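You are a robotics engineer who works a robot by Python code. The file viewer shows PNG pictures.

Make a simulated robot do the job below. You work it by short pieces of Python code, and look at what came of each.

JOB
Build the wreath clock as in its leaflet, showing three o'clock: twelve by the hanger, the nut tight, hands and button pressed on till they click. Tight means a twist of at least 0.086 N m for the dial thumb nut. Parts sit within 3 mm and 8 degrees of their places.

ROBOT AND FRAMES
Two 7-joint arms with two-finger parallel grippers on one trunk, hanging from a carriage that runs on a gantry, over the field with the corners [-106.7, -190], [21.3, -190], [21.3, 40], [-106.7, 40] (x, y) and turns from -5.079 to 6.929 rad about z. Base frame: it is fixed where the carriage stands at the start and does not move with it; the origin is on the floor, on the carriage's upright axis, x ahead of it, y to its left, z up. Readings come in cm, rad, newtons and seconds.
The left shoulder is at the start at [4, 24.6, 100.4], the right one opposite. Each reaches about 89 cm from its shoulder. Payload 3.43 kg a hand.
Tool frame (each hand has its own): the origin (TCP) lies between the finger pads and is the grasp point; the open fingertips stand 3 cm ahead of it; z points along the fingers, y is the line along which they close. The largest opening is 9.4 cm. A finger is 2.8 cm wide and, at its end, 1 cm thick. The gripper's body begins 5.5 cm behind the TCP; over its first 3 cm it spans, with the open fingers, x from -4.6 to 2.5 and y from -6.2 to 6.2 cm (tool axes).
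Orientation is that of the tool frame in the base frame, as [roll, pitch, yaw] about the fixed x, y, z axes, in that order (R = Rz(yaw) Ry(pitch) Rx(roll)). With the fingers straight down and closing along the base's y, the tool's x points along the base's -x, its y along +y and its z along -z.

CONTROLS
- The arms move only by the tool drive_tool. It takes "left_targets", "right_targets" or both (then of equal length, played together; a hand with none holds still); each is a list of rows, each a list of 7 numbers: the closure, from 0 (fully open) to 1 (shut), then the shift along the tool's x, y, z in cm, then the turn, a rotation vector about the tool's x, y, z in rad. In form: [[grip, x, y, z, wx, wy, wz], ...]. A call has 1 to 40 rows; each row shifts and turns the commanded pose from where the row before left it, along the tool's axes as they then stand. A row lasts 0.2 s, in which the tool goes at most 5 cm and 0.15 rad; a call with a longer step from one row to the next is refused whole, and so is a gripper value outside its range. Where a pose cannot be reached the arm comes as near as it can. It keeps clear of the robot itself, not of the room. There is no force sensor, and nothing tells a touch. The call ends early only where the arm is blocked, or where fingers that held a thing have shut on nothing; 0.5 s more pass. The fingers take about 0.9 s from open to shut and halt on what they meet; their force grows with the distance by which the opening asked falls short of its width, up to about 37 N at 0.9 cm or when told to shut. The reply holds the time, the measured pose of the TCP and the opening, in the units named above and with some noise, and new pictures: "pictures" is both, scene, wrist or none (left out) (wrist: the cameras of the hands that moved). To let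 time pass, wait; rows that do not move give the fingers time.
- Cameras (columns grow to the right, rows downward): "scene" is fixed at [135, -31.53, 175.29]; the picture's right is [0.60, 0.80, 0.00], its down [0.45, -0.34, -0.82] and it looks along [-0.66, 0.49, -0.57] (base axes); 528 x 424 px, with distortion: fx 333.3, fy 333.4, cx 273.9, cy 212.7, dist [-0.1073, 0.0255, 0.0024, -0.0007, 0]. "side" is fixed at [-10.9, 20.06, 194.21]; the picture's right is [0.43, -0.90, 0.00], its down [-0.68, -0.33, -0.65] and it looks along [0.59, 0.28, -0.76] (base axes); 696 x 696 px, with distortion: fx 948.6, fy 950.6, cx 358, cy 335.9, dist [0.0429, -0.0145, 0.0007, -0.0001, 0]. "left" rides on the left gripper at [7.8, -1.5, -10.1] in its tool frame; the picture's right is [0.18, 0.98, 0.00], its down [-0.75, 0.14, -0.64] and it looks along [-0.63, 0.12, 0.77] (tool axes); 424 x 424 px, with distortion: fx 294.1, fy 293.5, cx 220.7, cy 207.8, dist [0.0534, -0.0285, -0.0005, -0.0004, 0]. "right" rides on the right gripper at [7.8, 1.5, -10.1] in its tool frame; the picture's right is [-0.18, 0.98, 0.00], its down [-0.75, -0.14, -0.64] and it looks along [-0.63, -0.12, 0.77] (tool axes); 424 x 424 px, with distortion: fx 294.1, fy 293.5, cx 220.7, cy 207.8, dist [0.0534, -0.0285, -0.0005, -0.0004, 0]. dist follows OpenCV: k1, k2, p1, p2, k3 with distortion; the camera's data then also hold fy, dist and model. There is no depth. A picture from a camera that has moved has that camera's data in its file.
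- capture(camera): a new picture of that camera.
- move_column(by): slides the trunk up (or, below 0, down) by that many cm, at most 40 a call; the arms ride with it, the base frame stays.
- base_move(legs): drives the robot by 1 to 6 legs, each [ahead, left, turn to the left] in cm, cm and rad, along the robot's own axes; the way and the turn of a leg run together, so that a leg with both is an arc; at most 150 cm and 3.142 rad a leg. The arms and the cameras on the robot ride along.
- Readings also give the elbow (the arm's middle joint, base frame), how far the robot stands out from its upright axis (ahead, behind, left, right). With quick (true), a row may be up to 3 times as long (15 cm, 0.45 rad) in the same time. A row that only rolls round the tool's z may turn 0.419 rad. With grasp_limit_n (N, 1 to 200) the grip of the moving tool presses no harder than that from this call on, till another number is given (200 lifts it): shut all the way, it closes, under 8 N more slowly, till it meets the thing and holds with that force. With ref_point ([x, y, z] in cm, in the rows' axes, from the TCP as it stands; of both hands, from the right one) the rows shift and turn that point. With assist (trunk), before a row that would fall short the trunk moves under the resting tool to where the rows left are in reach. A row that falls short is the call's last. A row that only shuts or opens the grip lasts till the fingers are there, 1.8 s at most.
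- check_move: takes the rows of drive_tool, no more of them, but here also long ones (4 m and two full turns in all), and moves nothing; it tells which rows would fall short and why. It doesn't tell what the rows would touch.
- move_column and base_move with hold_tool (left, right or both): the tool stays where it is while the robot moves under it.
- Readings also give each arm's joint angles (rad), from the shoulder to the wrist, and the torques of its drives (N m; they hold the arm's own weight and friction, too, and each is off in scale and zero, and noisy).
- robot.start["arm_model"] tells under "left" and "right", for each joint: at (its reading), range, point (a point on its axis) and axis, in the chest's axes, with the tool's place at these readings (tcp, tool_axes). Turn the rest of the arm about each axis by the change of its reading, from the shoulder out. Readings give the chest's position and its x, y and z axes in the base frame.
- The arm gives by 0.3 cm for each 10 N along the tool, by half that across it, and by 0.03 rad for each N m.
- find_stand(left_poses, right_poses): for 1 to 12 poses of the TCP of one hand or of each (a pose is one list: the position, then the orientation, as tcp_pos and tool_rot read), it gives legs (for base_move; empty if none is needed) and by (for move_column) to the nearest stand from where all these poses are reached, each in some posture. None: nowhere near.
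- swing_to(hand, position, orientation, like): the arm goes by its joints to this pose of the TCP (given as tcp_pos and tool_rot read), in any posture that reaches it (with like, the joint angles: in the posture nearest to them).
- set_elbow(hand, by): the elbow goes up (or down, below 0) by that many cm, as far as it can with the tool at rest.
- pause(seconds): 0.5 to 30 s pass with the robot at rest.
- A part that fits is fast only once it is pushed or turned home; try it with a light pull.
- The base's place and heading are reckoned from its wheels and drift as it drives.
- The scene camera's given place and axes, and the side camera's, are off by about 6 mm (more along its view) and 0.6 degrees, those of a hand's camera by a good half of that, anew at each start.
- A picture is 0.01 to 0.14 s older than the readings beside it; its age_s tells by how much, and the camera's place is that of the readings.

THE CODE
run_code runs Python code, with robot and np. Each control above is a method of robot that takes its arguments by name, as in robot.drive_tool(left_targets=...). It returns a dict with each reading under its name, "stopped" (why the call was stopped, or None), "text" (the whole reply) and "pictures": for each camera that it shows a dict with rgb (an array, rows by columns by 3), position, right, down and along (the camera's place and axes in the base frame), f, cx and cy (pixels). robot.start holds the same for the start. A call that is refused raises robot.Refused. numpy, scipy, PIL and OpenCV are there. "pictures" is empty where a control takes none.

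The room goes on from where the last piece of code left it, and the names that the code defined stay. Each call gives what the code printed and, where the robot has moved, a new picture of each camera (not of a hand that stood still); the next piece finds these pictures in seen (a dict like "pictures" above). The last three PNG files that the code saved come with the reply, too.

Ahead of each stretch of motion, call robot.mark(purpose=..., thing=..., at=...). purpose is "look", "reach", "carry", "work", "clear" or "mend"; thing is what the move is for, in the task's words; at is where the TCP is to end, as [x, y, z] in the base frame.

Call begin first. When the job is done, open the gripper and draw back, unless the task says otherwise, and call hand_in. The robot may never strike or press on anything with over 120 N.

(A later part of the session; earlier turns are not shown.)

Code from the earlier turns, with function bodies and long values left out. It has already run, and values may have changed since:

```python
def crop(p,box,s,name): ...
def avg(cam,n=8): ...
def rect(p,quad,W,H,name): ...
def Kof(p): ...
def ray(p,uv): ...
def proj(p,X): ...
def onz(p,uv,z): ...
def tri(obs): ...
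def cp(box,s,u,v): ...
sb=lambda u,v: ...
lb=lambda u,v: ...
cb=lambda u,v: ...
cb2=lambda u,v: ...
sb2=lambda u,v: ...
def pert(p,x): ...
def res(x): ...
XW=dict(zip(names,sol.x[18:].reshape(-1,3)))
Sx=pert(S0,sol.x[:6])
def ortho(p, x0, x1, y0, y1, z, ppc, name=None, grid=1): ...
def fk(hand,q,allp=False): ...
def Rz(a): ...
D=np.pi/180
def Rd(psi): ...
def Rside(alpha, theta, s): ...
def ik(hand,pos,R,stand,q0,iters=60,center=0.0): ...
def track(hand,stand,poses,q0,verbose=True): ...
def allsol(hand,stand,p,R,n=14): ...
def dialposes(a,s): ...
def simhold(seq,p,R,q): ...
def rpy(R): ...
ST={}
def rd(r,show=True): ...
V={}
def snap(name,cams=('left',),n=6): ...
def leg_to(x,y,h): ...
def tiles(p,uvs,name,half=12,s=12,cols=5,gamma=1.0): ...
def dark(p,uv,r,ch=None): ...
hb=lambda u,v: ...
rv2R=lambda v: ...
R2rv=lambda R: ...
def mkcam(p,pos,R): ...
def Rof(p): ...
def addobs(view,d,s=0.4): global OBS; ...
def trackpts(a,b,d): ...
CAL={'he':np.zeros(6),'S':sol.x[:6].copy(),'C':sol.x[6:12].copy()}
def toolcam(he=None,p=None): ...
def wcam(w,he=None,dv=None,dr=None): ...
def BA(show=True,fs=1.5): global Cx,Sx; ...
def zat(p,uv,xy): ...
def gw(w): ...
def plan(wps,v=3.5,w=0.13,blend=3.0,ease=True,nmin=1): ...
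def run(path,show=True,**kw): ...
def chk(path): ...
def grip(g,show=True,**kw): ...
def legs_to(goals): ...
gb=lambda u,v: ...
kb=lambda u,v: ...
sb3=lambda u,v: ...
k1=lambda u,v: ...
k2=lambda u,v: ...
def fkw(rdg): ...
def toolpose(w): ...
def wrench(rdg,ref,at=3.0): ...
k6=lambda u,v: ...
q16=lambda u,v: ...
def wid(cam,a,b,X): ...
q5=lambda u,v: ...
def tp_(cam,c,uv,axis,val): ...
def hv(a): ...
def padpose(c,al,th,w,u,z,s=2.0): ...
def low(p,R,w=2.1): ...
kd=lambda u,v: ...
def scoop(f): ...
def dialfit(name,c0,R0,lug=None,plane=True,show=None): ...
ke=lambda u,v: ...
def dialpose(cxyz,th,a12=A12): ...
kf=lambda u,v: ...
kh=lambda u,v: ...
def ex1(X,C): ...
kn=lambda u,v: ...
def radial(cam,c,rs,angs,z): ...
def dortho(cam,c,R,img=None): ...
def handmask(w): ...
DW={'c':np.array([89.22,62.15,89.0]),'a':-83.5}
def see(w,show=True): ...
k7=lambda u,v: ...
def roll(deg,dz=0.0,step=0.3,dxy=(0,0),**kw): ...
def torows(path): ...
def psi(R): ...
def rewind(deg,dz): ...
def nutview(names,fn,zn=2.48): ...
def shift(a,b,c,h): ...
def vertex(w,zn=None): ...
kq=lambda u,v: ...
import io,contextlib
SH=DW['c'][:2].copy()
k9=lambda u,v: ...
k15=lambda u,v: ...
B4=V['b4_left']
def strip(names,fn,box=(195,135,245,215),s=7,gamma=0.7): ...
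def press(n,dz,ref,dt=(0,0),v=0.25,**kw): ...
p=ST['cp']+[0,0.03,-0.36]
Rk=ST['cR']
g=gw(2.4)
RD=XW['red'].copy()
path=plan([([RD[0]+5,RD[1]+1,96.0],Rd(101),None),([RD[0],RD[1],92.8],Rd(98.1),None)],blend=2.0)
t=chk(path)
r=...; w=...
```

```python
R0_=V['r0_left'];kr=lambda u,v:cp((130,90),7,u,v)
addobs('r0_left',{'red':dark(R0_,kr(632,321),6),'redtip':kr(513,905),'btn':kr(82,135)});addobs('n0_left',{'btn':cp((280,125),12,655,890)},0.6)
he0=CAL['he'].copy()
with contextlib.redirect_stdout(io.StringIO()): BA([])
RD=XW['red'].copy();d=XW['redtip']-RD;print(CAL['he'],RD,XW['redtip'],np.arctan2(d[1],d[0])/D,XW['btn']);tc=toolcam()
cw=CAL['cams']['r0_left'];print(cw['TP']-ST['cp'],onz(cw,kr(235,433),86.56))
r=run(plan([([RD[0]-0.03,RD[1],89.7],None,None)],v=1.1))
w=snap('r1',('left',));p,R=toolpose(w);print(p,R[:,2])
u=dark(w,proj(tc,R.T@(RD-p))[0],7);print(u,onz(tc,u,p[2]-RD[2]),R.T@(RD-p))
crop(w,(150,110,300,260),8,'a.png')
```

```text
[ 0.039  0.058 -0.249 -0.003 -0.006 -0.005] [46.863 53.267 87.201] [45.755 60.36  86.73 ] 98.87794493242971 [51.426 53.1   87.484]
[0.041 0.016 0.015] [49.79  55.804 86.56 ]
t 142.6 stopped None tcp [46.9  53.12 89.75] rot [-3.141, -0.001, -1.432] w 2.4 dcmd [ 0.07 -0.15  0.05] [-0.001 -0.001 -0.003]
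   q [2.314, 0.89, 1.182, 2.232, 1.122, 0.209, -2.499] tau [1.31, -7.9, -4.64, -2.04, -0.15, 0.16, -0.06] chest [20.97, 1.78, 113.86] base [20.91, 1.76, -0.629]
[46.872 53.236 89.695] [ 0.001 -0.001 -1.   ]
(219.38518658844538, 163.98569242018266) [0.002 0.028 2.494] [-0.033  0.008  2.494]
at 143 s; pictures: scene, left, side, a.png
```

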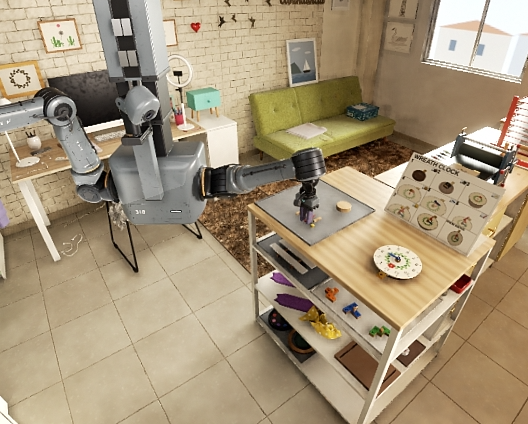

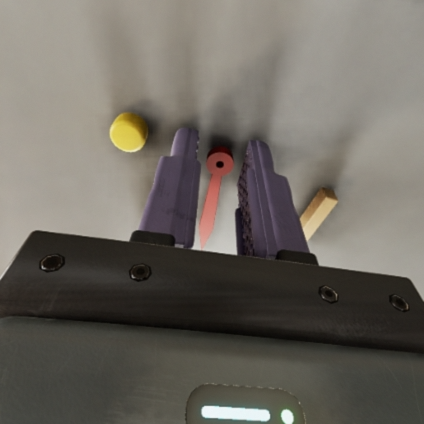

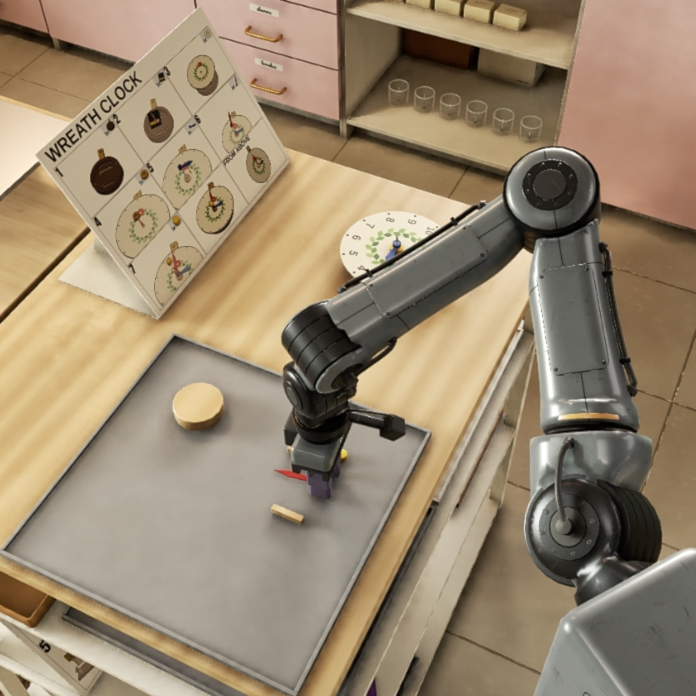

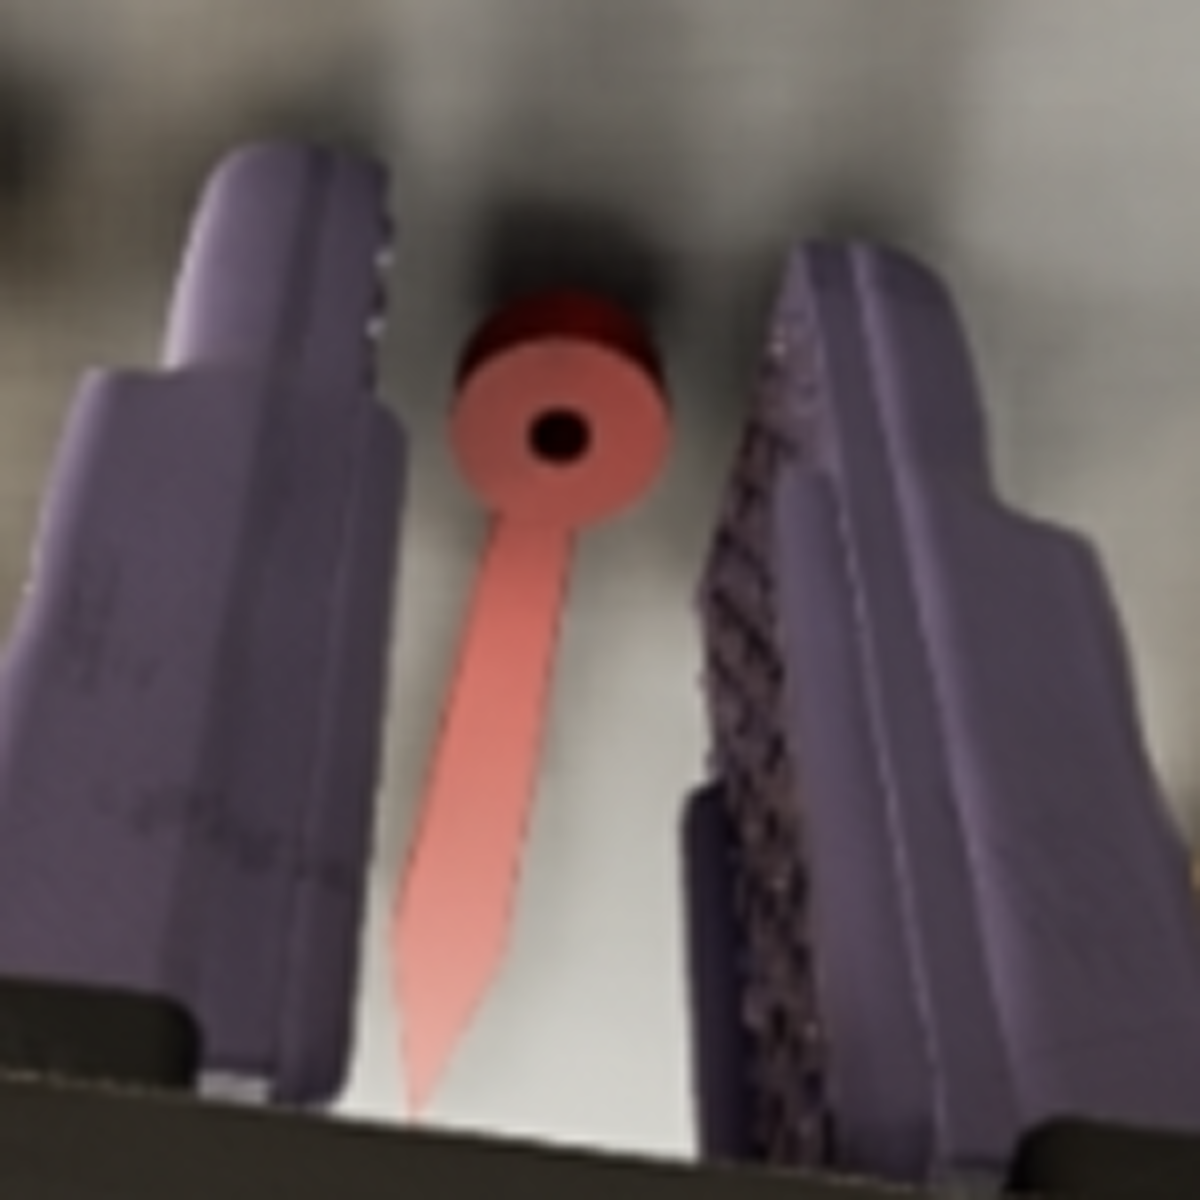

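```python
r=grip(1.0,grasp_limit_n=30);w=snap('r2',('left',))
u=dark(w,u,6);print(u,onz(tc,u,2.49))
DW.update(c=np.array([89.06,62.09,88.9]),a=-86.9);SH=DW['c'][:2].copy();P12=DW['a']-0.9
path=plan([([RD[0]+0.2,RD[1],92.3],None,None),([RD[0]+5,RD[1]+1,95.5],Rd(120),None),([SH[0]-4,SH[1]-0.8,97.2],Rd(P12-6),None),([SH[0],SH[1],96.7],Rd(P12),None)],blend=1.5,w=0.14);t=chk(path)
if 1.1<r['left_width']<1.6 and 'every' in t:
    robot.mark(purpose='carry',thing='minute hand (red)',at=[float(SH[0]),float(SH[1]),94.5])
    r=run(path);print(r['left_elbow'])
    w=snap('r3',('left','side'));o=see(w);crop(w,(160,95,280,245),9,'a.png');strip(['r2','r3'],'b.png',box=(195,135,245,255),s=9)
```

```text
t 143.7 stopped None tcp [46.9  53.12 89.73] rot [-3.141, -0.001, -1.432] w 1.32 dcmd [ 0.07 -0.15  0.03] [-0.001 -0.001 -0.003]
   q [2.314, 0.892, 1.182, 2.232, 1.122, 0.208, -2.499] tau [1.33, -8.75, -4.79, -1.78, -0.07, 0.28, -0.01] chest [20.97, 1.78, 113.86] base [20.91, 1.76, -0.629]
(218.56353542674862, 164.32468512795904) [-0.023 -0.01   2.49 ]
check: 25 every row is in reach
t 149.1 stopped None tcp [89.16 62.07 96.75] rot [3.139, 0.001, 1.611] w 1.31 dcmd [ 0.1  -0.02  0.05] [-0.001 -0.003  0.002]
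   q [2.66, 1.042, 1.995, 0.848, 0.288, 1.173, 1.14] tau [8.43, -19.01, 0.71, -8.15, 0.01, 0.16, -0.05] chest [20.97, 1.77, 113.91] base [20.91, 1.76, -0.629]
[62.97, 39.76, 126.21]
see: n 39 rms 0.16 axis at fingertips [ 0.015 -0.026] h 7.801 dial world [89.105 62.083 88.898] 12 at -86.88 tilt [ 0.001 -0.   ]
at 149 s; pictures: scene, left, side, a.png, b.png
```

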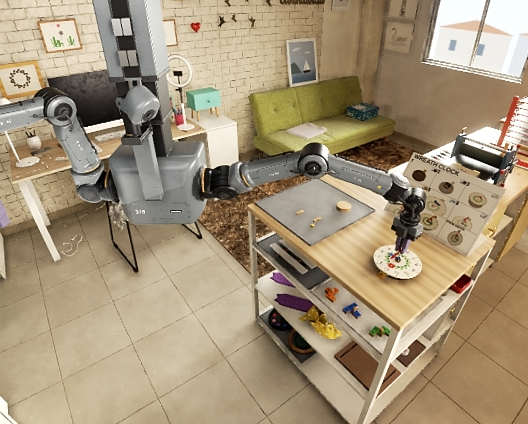

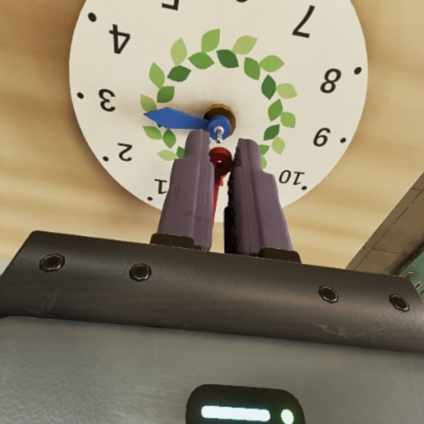

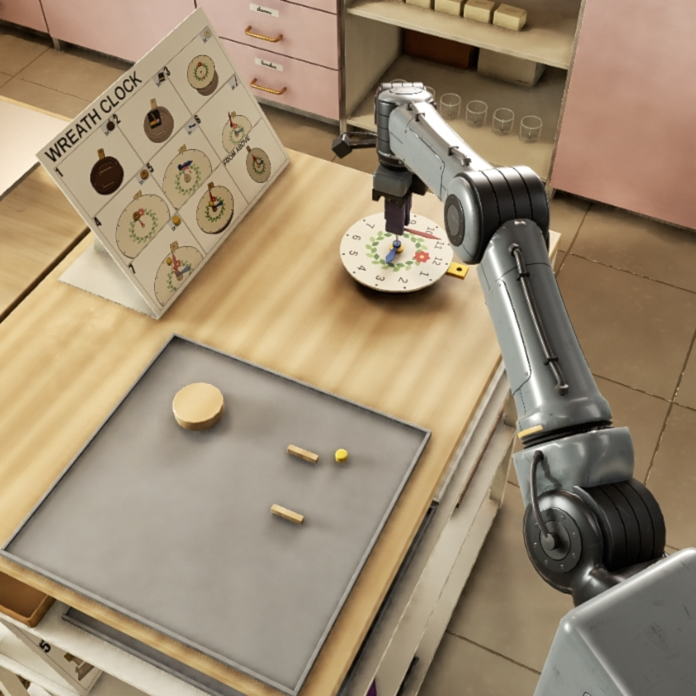

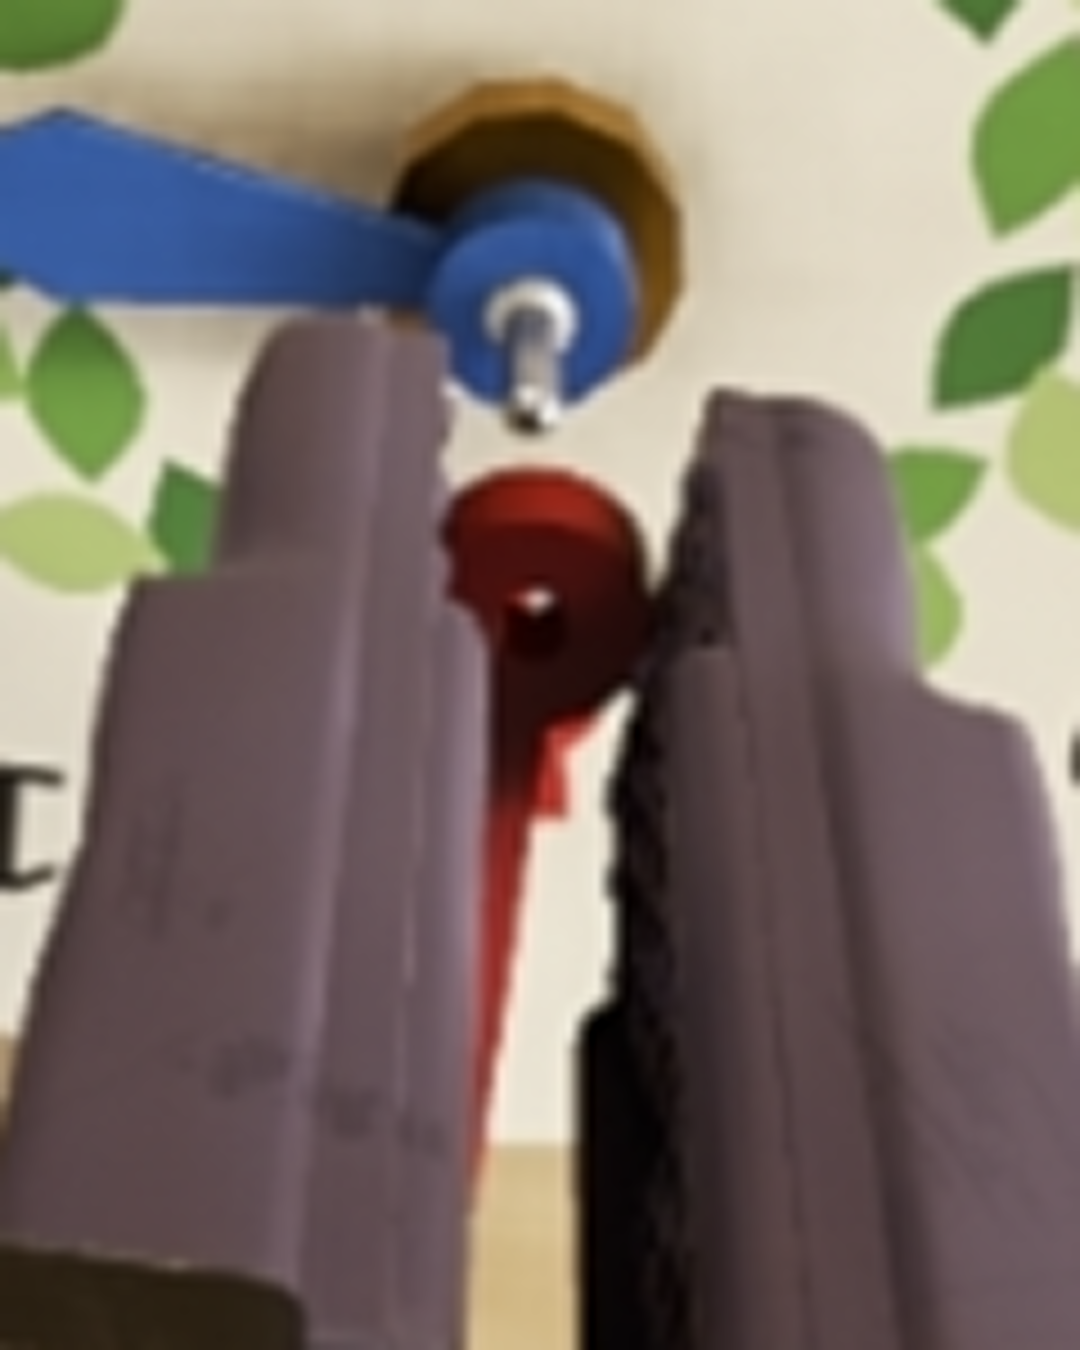

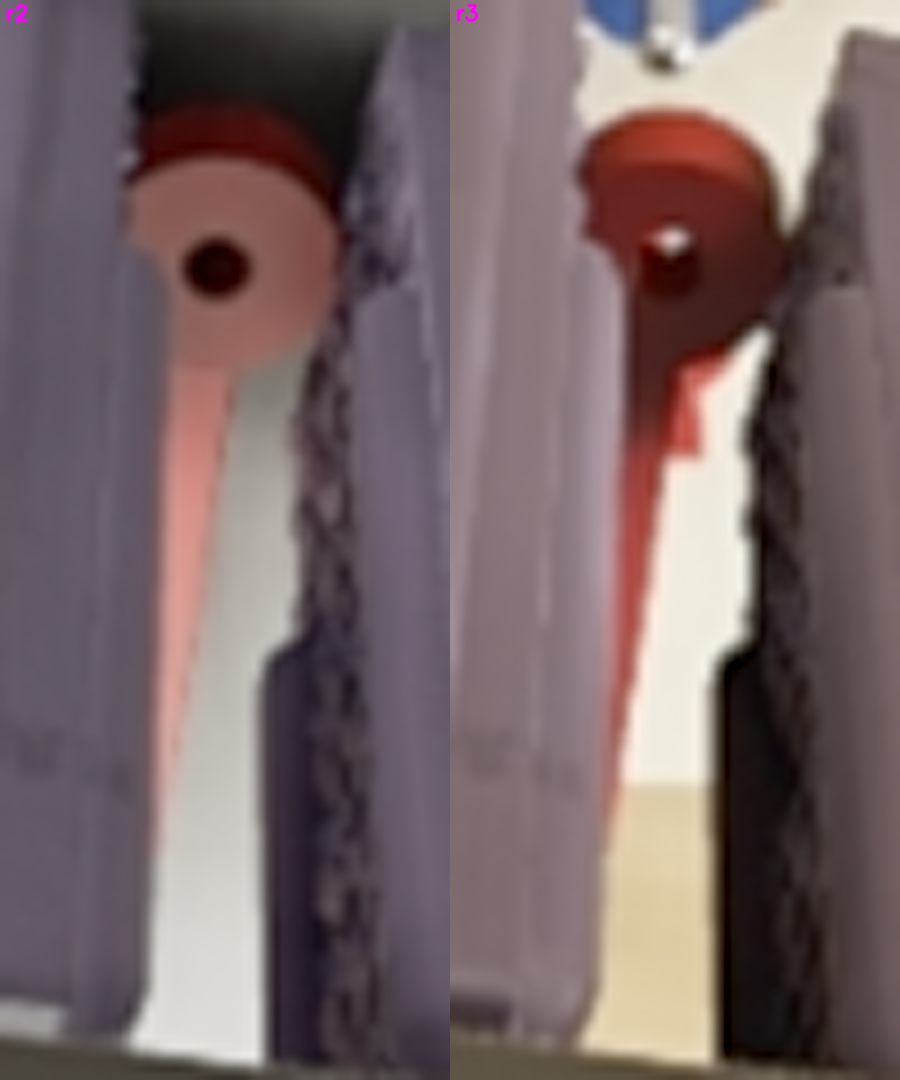

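```python
R3=V['r3_left'];o=R3['see']
T=onz(tc,k9(532,410),o['h']-2.75);Wr=onz(tc,k9(531,320),o['h']-1.52);Hb=onz(tc,k9(532,312),o['h']-1.48);hub=onz(tc,k9(533,623),2.49)
print('tip',T,'ring',Wr,'bluehub',Hb,'dial',o['ax3'],'hub',hub,'normal',o['R'][:,2])
crop(V['r3_side'],(375,205,455,275),14,'b.png')
for uv in [(220.7,175.7),(214.0,223.4),(221.4,176.4),(212.3,230.6)]: print(onz(tc,uv,2.95))
sh=(T[:2]+Wr[:2]+Hb[:2])/3;BIAS=sh-o['ax3'][:2];HUB=np.array([-0.015,-0.005]);e=sh-HUB;print(BIAS,e)
d=ST['cR']@np.r_[e,0];xy=(ST['cp']+d)[:2];z0=ST['cp'][2]-o['h']
r=run(plan([(np.r_[xy,z0+6.15],None,None)],v=0.7))
w=snap('r4',('left','side'));o=see(w);print(o['ax3'][:2]+BIAS-HUB);crop(w,(185,115,255,190),15,'a.png')
```

```text
tip [-0.003 -0.016  5.051] ring [ 0.017 -0.031  6.281] bluehub [ 0.056 -0.031  6.321] dial [ 0.015 -0.026  3.   ] hub [ 0.011 -0.005  2.49 ] normal [-0.002  0.003 -1.   ]
[-0.989  0.288  2.95 ]
[-4.563  0.553  2.95 ]
[-1.027  0.334  2.95 ]
[-5.203  0.557  2.95 ]
[0.009 0.   ] [ 0.038 -0.021]
t 150.4 stopped None tcp [89.08 62.16 95.02] rot [3.138, 0.001, 1.608] w 1.31 dcmd [ 0.04  0.03 -0.03] [-0.001 -0.004 -0.001]
   q [2.63, 1.061, 2.016, 0.852, 0.288, 1.145, 1.134] tau [8.22, -18.37, 0.78, -7.99, -0.04, 0.13, -0.02] chest [20.97, 1.78, 113.91] base [20.91, 1.76, -0.629]
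see: n 38 rms 0.18 axis at fingertips [-0.013 -0.021] h 6.131 dial world [89.095 62.075 88.877] 12 at -86.94 tilt [ 0.    -0.001]
[ 0.01  -0.016]
at 150 s; pictures: scene, left, side, b.png, a.png
```

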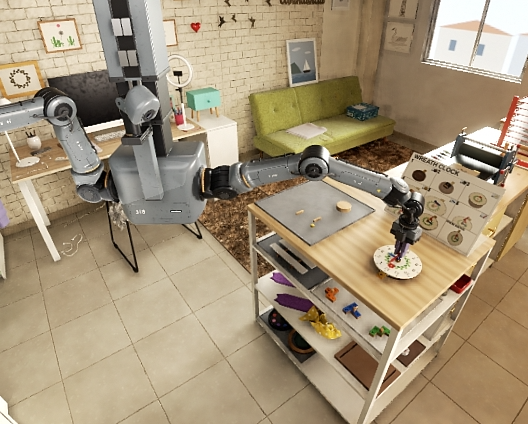

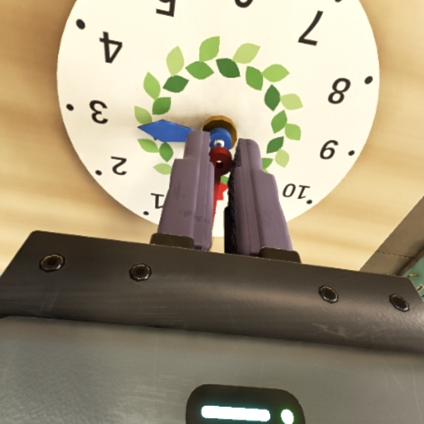

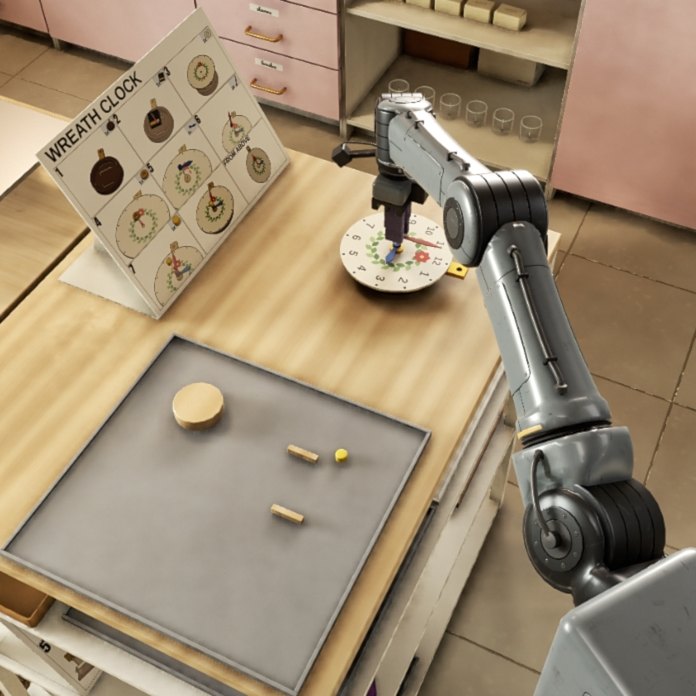

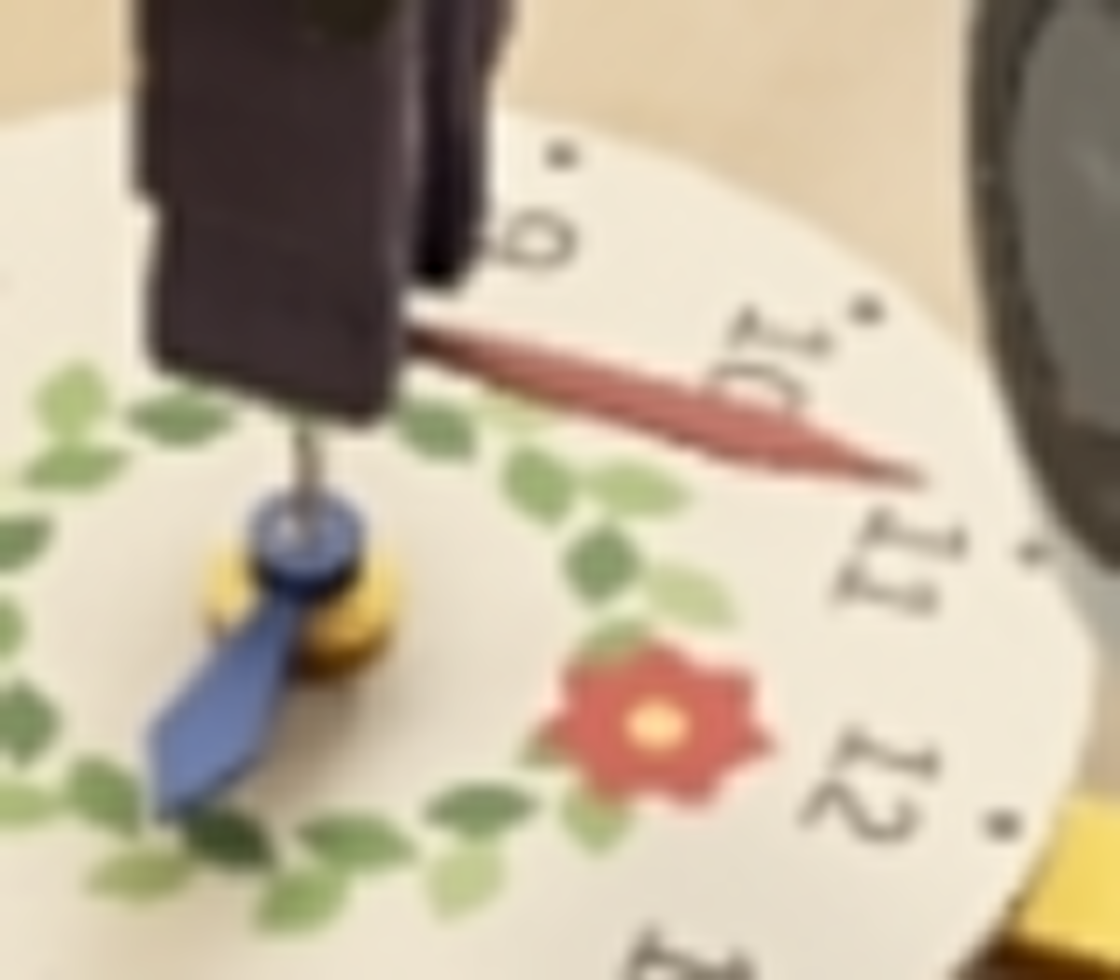

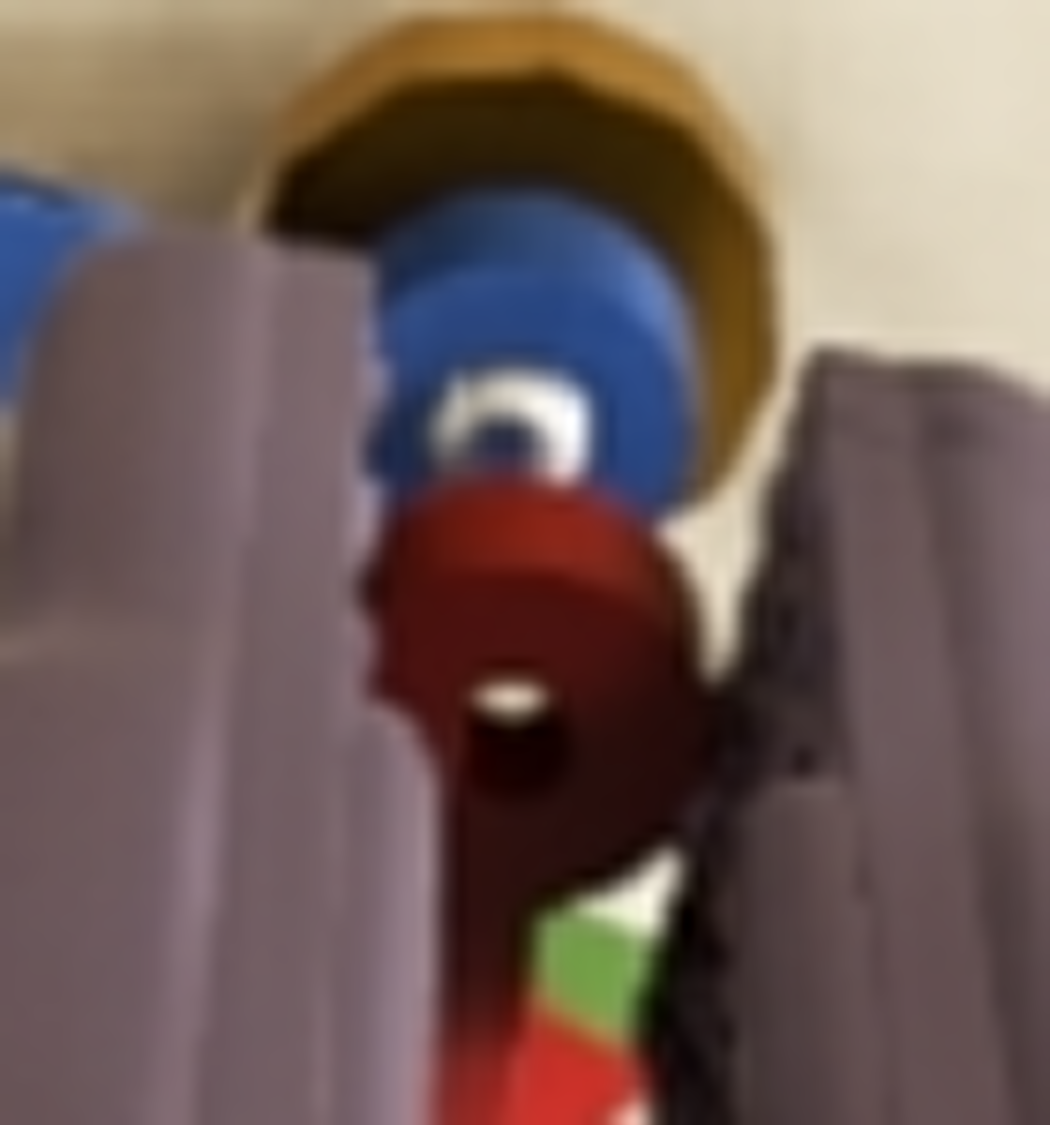

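```python
p3,_=toolpose(R3);tp=onz(Sx,cp((375,205),14,935,478),p3[2]-2.98);ab=np.arctan2(tp[1]-p3[1],tp[0]-p3[0])/D;print(tp-p3,ab)
corr=float(np.clip(-86.9-(ab+(psi(R3['see']['TR'])+1.9))/2,-2,2));print(corr)
R4=V['r4_left']
robot.mark(purpose='work',thing='minute hand (red)',at=[float(SH[0]),float(SH[1]),93.6])
r=run(plan([(ST['cp']+ST['cR']@[0.01,-0.015,0.25],Rz(corr*D)@ST['cR'],None),(ST['cp']+ST['cR']@[0.01,-0.015,0.85],None,None)],v=0.25,blend=0.02))
w=snap('r5',('left',));w['contact']=1;o=see(w);print(wrench(w['rd'],R4['rd']))
strip(['r4','r5'],'a.png',s=10)
```

```text
[ 0.544 -7.191 -2.98 ] -85.6756396105488
-1.175093013717401
t 151.9 stopped None tcp [89.03 62.07 94.14] rot [3.137, 0.003, 1.591] w 1.31 dcmd [ 0.01 -0.07 -0.06] [-0.003 -0.005  0.002]
   q [2.613, 1.073, 2.025, 0.85, 0.295, 1.131, 1.122] tau [7.57, -17.99, 0.85, -8.22, -0.14, 0.23, -0.01] chest [20.97, 1.78, 113.91] base [20.91, 1.76, -0.629]
see: n 38 rms 0.19 axis at fingertips [-0.051  0.023] h 5.211 dial world [89.086 62.042 88.932] 12 at -86.91 tilt [ 0.001 -0.001]
[ 0.565 -0.28  -0.266]
at 152 s; pictures: scene, left, side, a.png
```

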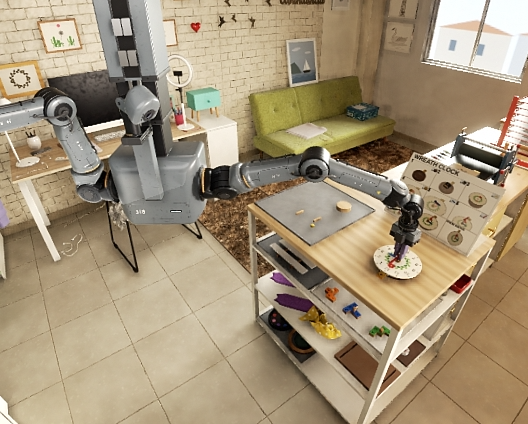

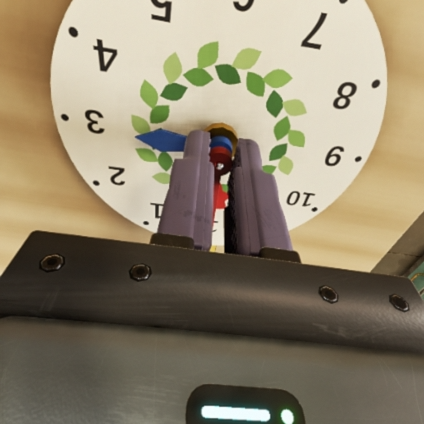

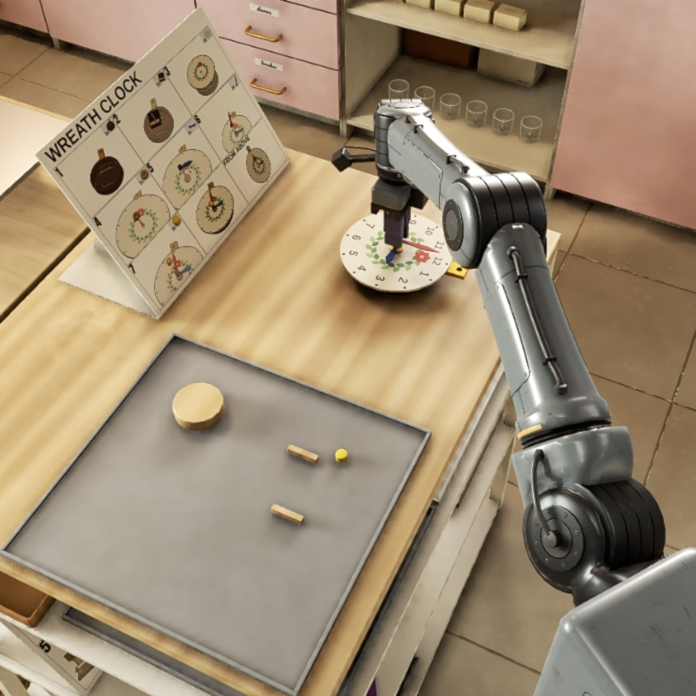

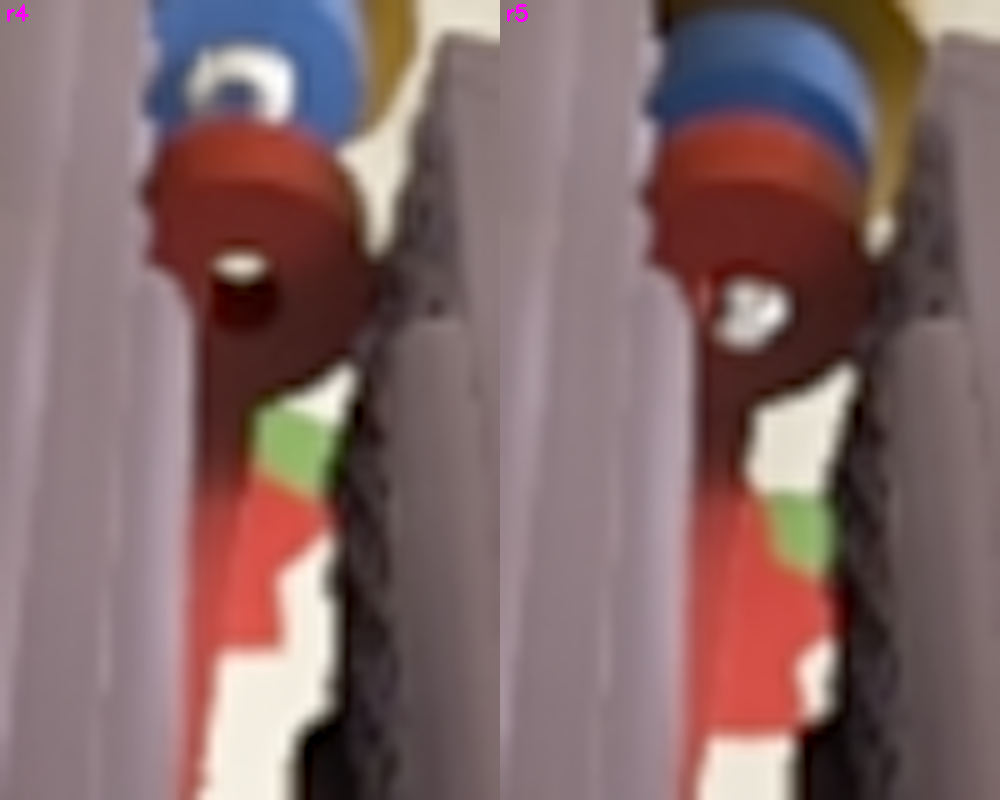

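```python
o=press('r6',1.2,R4,dt=(-0.03,0.02),v=0.25,grasp_limit_n=200)
strip(['r5','r6'],'a.png',s=10)
```

```text
r6 t 153.4 stop None h 4.797 aim 4.081 lag 0.717 axis [-0.027 -0.005] F [-4.6 -1.5 15.1] w 1.31 dial [89.15  61.988 88.92 ] -86.8
at 153 s; pictures: scene, left, side, a.png
```

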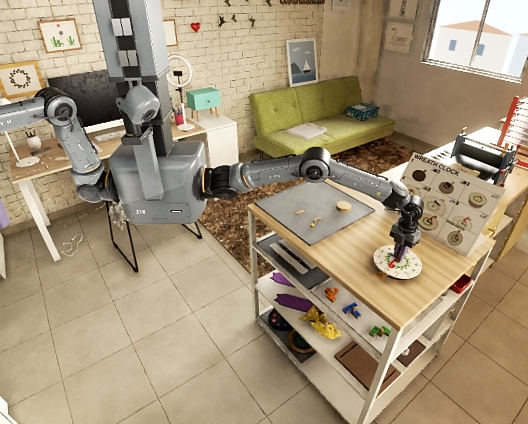

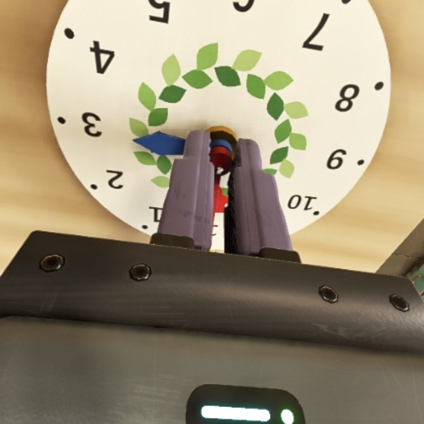

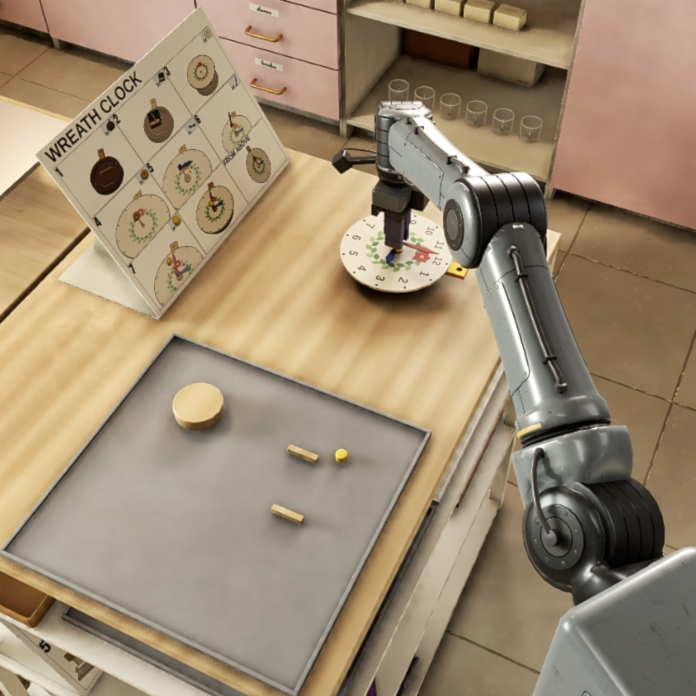

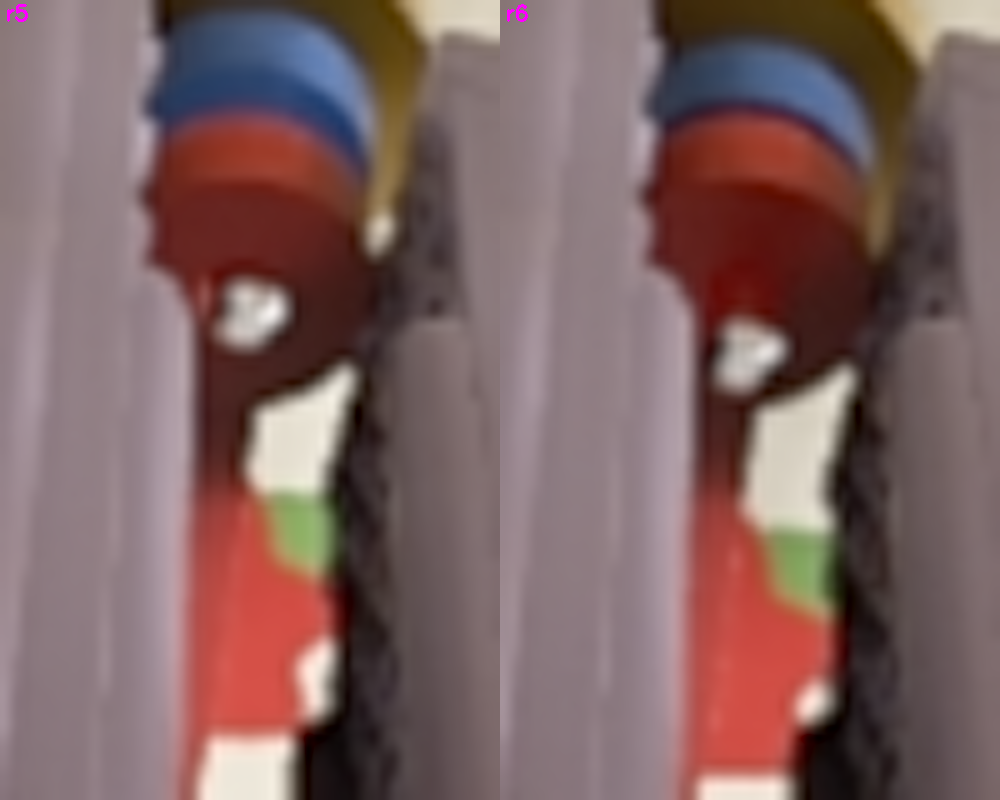

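```python
print(ST['cp'],ST['p'],ST['g'],psi(ST['cR']))
print(XW, DW)
```

```text
[89.043 62.107 92.999] [89.11 61.96 93.63] 1.0 -88.9750930137174
{'dialhole': array([49.827, 74.597, 88.982]), 'nut': array([42.202, 50.037, 87.188]), 'red': array([46.863, 53.267, 87.201]), 'redtip': array([45.755, 60.36 , 86.73 ]), 'blue': array([34.01 , 65.68 , 87.134]), 'bluetip': array([32.342, 69.904, 86.787]), 'btn': array([51.426, 53.1  , 87.484]), 'shaft': array([32.948, 53.056, 91.458]), 'm1': array([36.148, 55.15 , 88.117]), 'm2': array([34.953, 49.784, 88.115]), 'm3': array([28.799, 51.207, 88.117]), 'm4': array([29.982, 56.54 , 88.115]), 'd3': array([44.414, 68.055, 88.992]), 'd4': array([41.882, 71.614, 88.995]), 'd5': array([41.48 , 76.005, 88.984]), 'd6': array([43.258, 79.92 , 89.016]), 'd7': array([46.864, 82.513, 88.991]), 'd8': array([51.245, 82.961, 89.001]), 'stickA': array([40.995, 55.294, 86.988]), 'flower': array([53.137, 71.842, 88.996]), 'trayA': array([60.612, 43.692, 86.77 ]), 'trayB': array([60.177, 85.587, 86.771]), 'trayC': array([21.03 , 43.535, 86.772]), 'trayD': array([20.589, 85.083, 86.771]), 'hang': array([90.458, 51.599, 88.615]), 'b1': array([91.674, 66.477, 87.814]), 'b2': array([85.665, 65.73 , 87.799]), 'b3': array([92.54 , 59.478, 87.821]), 'd10': array([57.761, 77.569, 88.996]), 'd11': array([58.162, 73.182, 88.996]), 'd2': array([48.408, 66.247, 88.996]), 'd9': array([55.205, 81.115, 88.996]), 'y1': array([30.18 , 56.297, 88.116]), 'y2': array([31.58 , 55.975, 88.116]), 'y3': array([29.374, 52.777, 88.115]), 'y4': array([30.752, 52.457, 88.118]), 'b4': array([86.422, 58.722, 87.808]), 'e1': array([91.847, 65.12 , 87.809]), 'e2': array([85.832, 64.381, 87.802]), 'e3': array([92.366, 60.821, 87.813]), 'e4': array([86.326, 60.113, 87.801]), 'TIP':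 array([89.224, 62.115, 91.827]), 'Y1': array([91.268, 65.851, 88.647]), 'Y2': array([91.427, 64.44 , 88.644]), 'Y3': array([87.697, 65.434, 88.642]), 'Y4': array([87.871, 64.021, 88.633]), 'd1': array([52.769, 66.674, 89.002]), 'd12': array([56.324, 69.207, 89.   ]), 'lug0': array([57.543, 70.361, 87.998]), 'lug1': array([57.353, 70.109, 87.997]), 'lug2': array([57.215, 70.129, 88.042]), 'lug3': array([55.753, 68.07 , 88.19 ]), 'lug4': array([55.64 , 68.03 , 87.999]), 'lug5': array([55.439, 67.768, 87.996]), 'cA': array([49.781, 74.728, 90.133]), 'cB': array([89.285, 62.009, 92.805]), 'ax': array([89.223, 62.115, 90.024]), 'hA': array([91.204, 55.082, 88.603]), 'hB': array([88.883, 54.778, 88.602]), 'hC': array([91.767, 50.61 , 88.614]), 'hD': array([89.423, 50.305, 88.603]), 'bw1': array([32.899, 69.991, 84.47 ]), 'bw2': array([32.927, 67.409, 88.618])} {'c': array([89.06, 62.09, 88.9 ]), 'a': -86.9}
at 153 s; pictures: none, as the robot has not moved
```

```python
robot.mark(purpose='work',thing='red minute hand',at=list(ST['cp']+[0,0,1.0]))
o=press('r7',-1.0,R4,v=0.35)
strip(['r4','r5','r6','r7'],'a.png')
```

```text
r7 t 154.9 stop None h 4.801 aim 5.081 lag -0.279 axis [-0.025  0.006] F [ 0.2  0.7 -1.2] w 1.31 dial [89.101 61.949 89.112] -86.9
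at 155 s; pictures: scene, side, a.png
```

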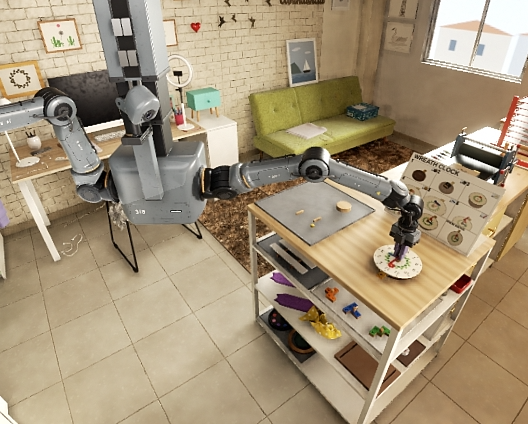

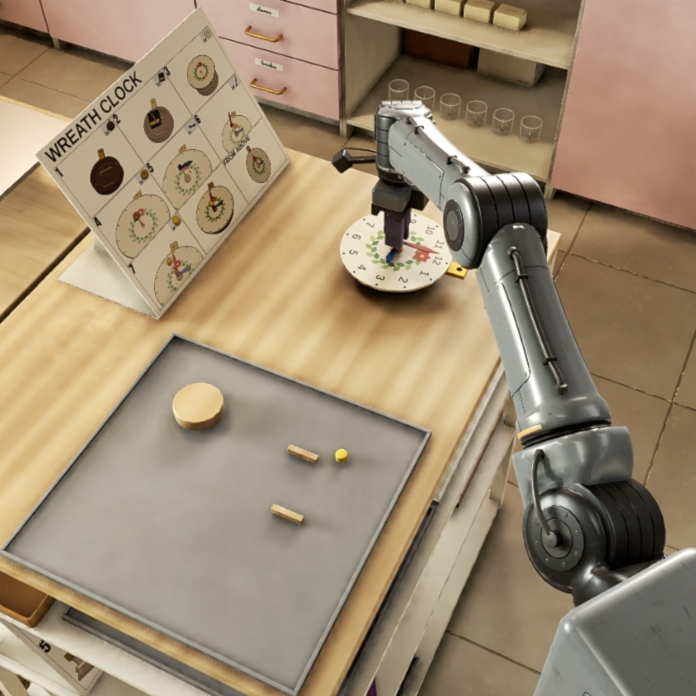

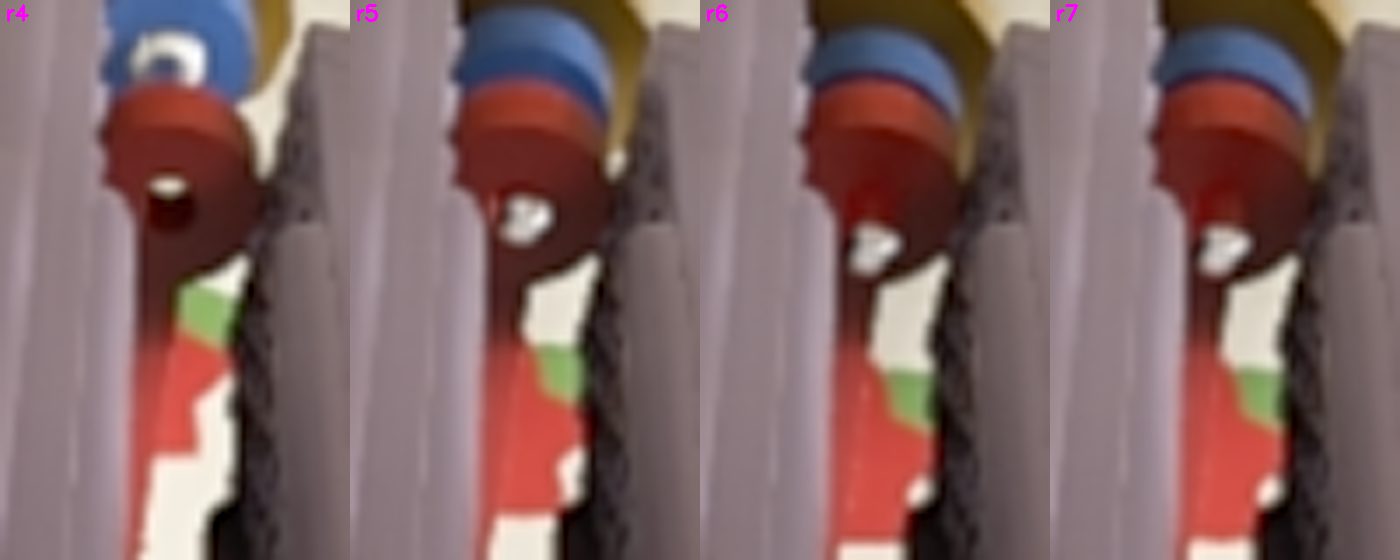

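```python
o=press('r8',0.36,R4,v=0.3)
robot.mark(purpose='clear',thing='red minute hand',at=[ST['cp'][0],ST['cp'][1],96.8])
grip(gw(2.7))
run(plan([(np.r_[ST['cp'][:2],96.8],None,None)],v=2.0))
w=snap('r9',('left','side'));see(w)
B=XW['btn']
path=plan([(np.r_[ST['cp'][:2]+[-3,-0.7],98.3],None,None),([B[0]+2,B[1]+0.4,96.5],Rd(-88),None),([B[0],B[1],92.3],None,None)],v=4.0)
print(chk(path))
crop(w,(100,40,360,300),4,'a.png')
```

```text
r8 t 155.4 stop None h 4.797 aim 4.721 lag 0.076 axis [-0.027 -0.001] F [-0.5 -0.4  1.7] w 1.31 dial [89.062 62.03  88.87 ] -86.9
t 156.4 stopped None tcp [89.17 62.06 93.57] rot [3.14, 0.002, 1.589] w 2.69 dcmd [ 0.13 -0.05 -0.07] [-0.002 -0.002  0.   ]
   q [2.601, 1.079, 2.035, 0.852, 0.291, 1.122, 1.121] tau [8.51, -18.11, 0.64, -7.97, -0.07, 0.11, -0.03] chest [20.95, 1.7, 114.02] base [20.91, 1.76, -0.629]
t 157.5 stopped None tcp [88.94 61.94 96.76] rot [3.14, 0.002, 1.589] w 2.69 dcmd [-0.1  -0.17 -0.04] [-0.002 -0.002  0.   ]
   q [2.663, 1.04, 1.99, 0.852, 0.293, 1.173, 1.121] tau [8.48, -19.14, 0.96, -8.2, -0.06, 0.19, -0.02] chest [20.95, 1.7, 114.02] base [20.91, 1.76, -0.629]
see: n 36 rms 0.18 axis at fingertips [-0.022  0.064] h 7.899 dial world [89.053 61.973 88.919] 12 at -86.88 tilt [ 0.001 -0.001]
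check: 13 every row is in reach
every row is in reach
at 157 s; pictures: scene, left, side, a.png
```

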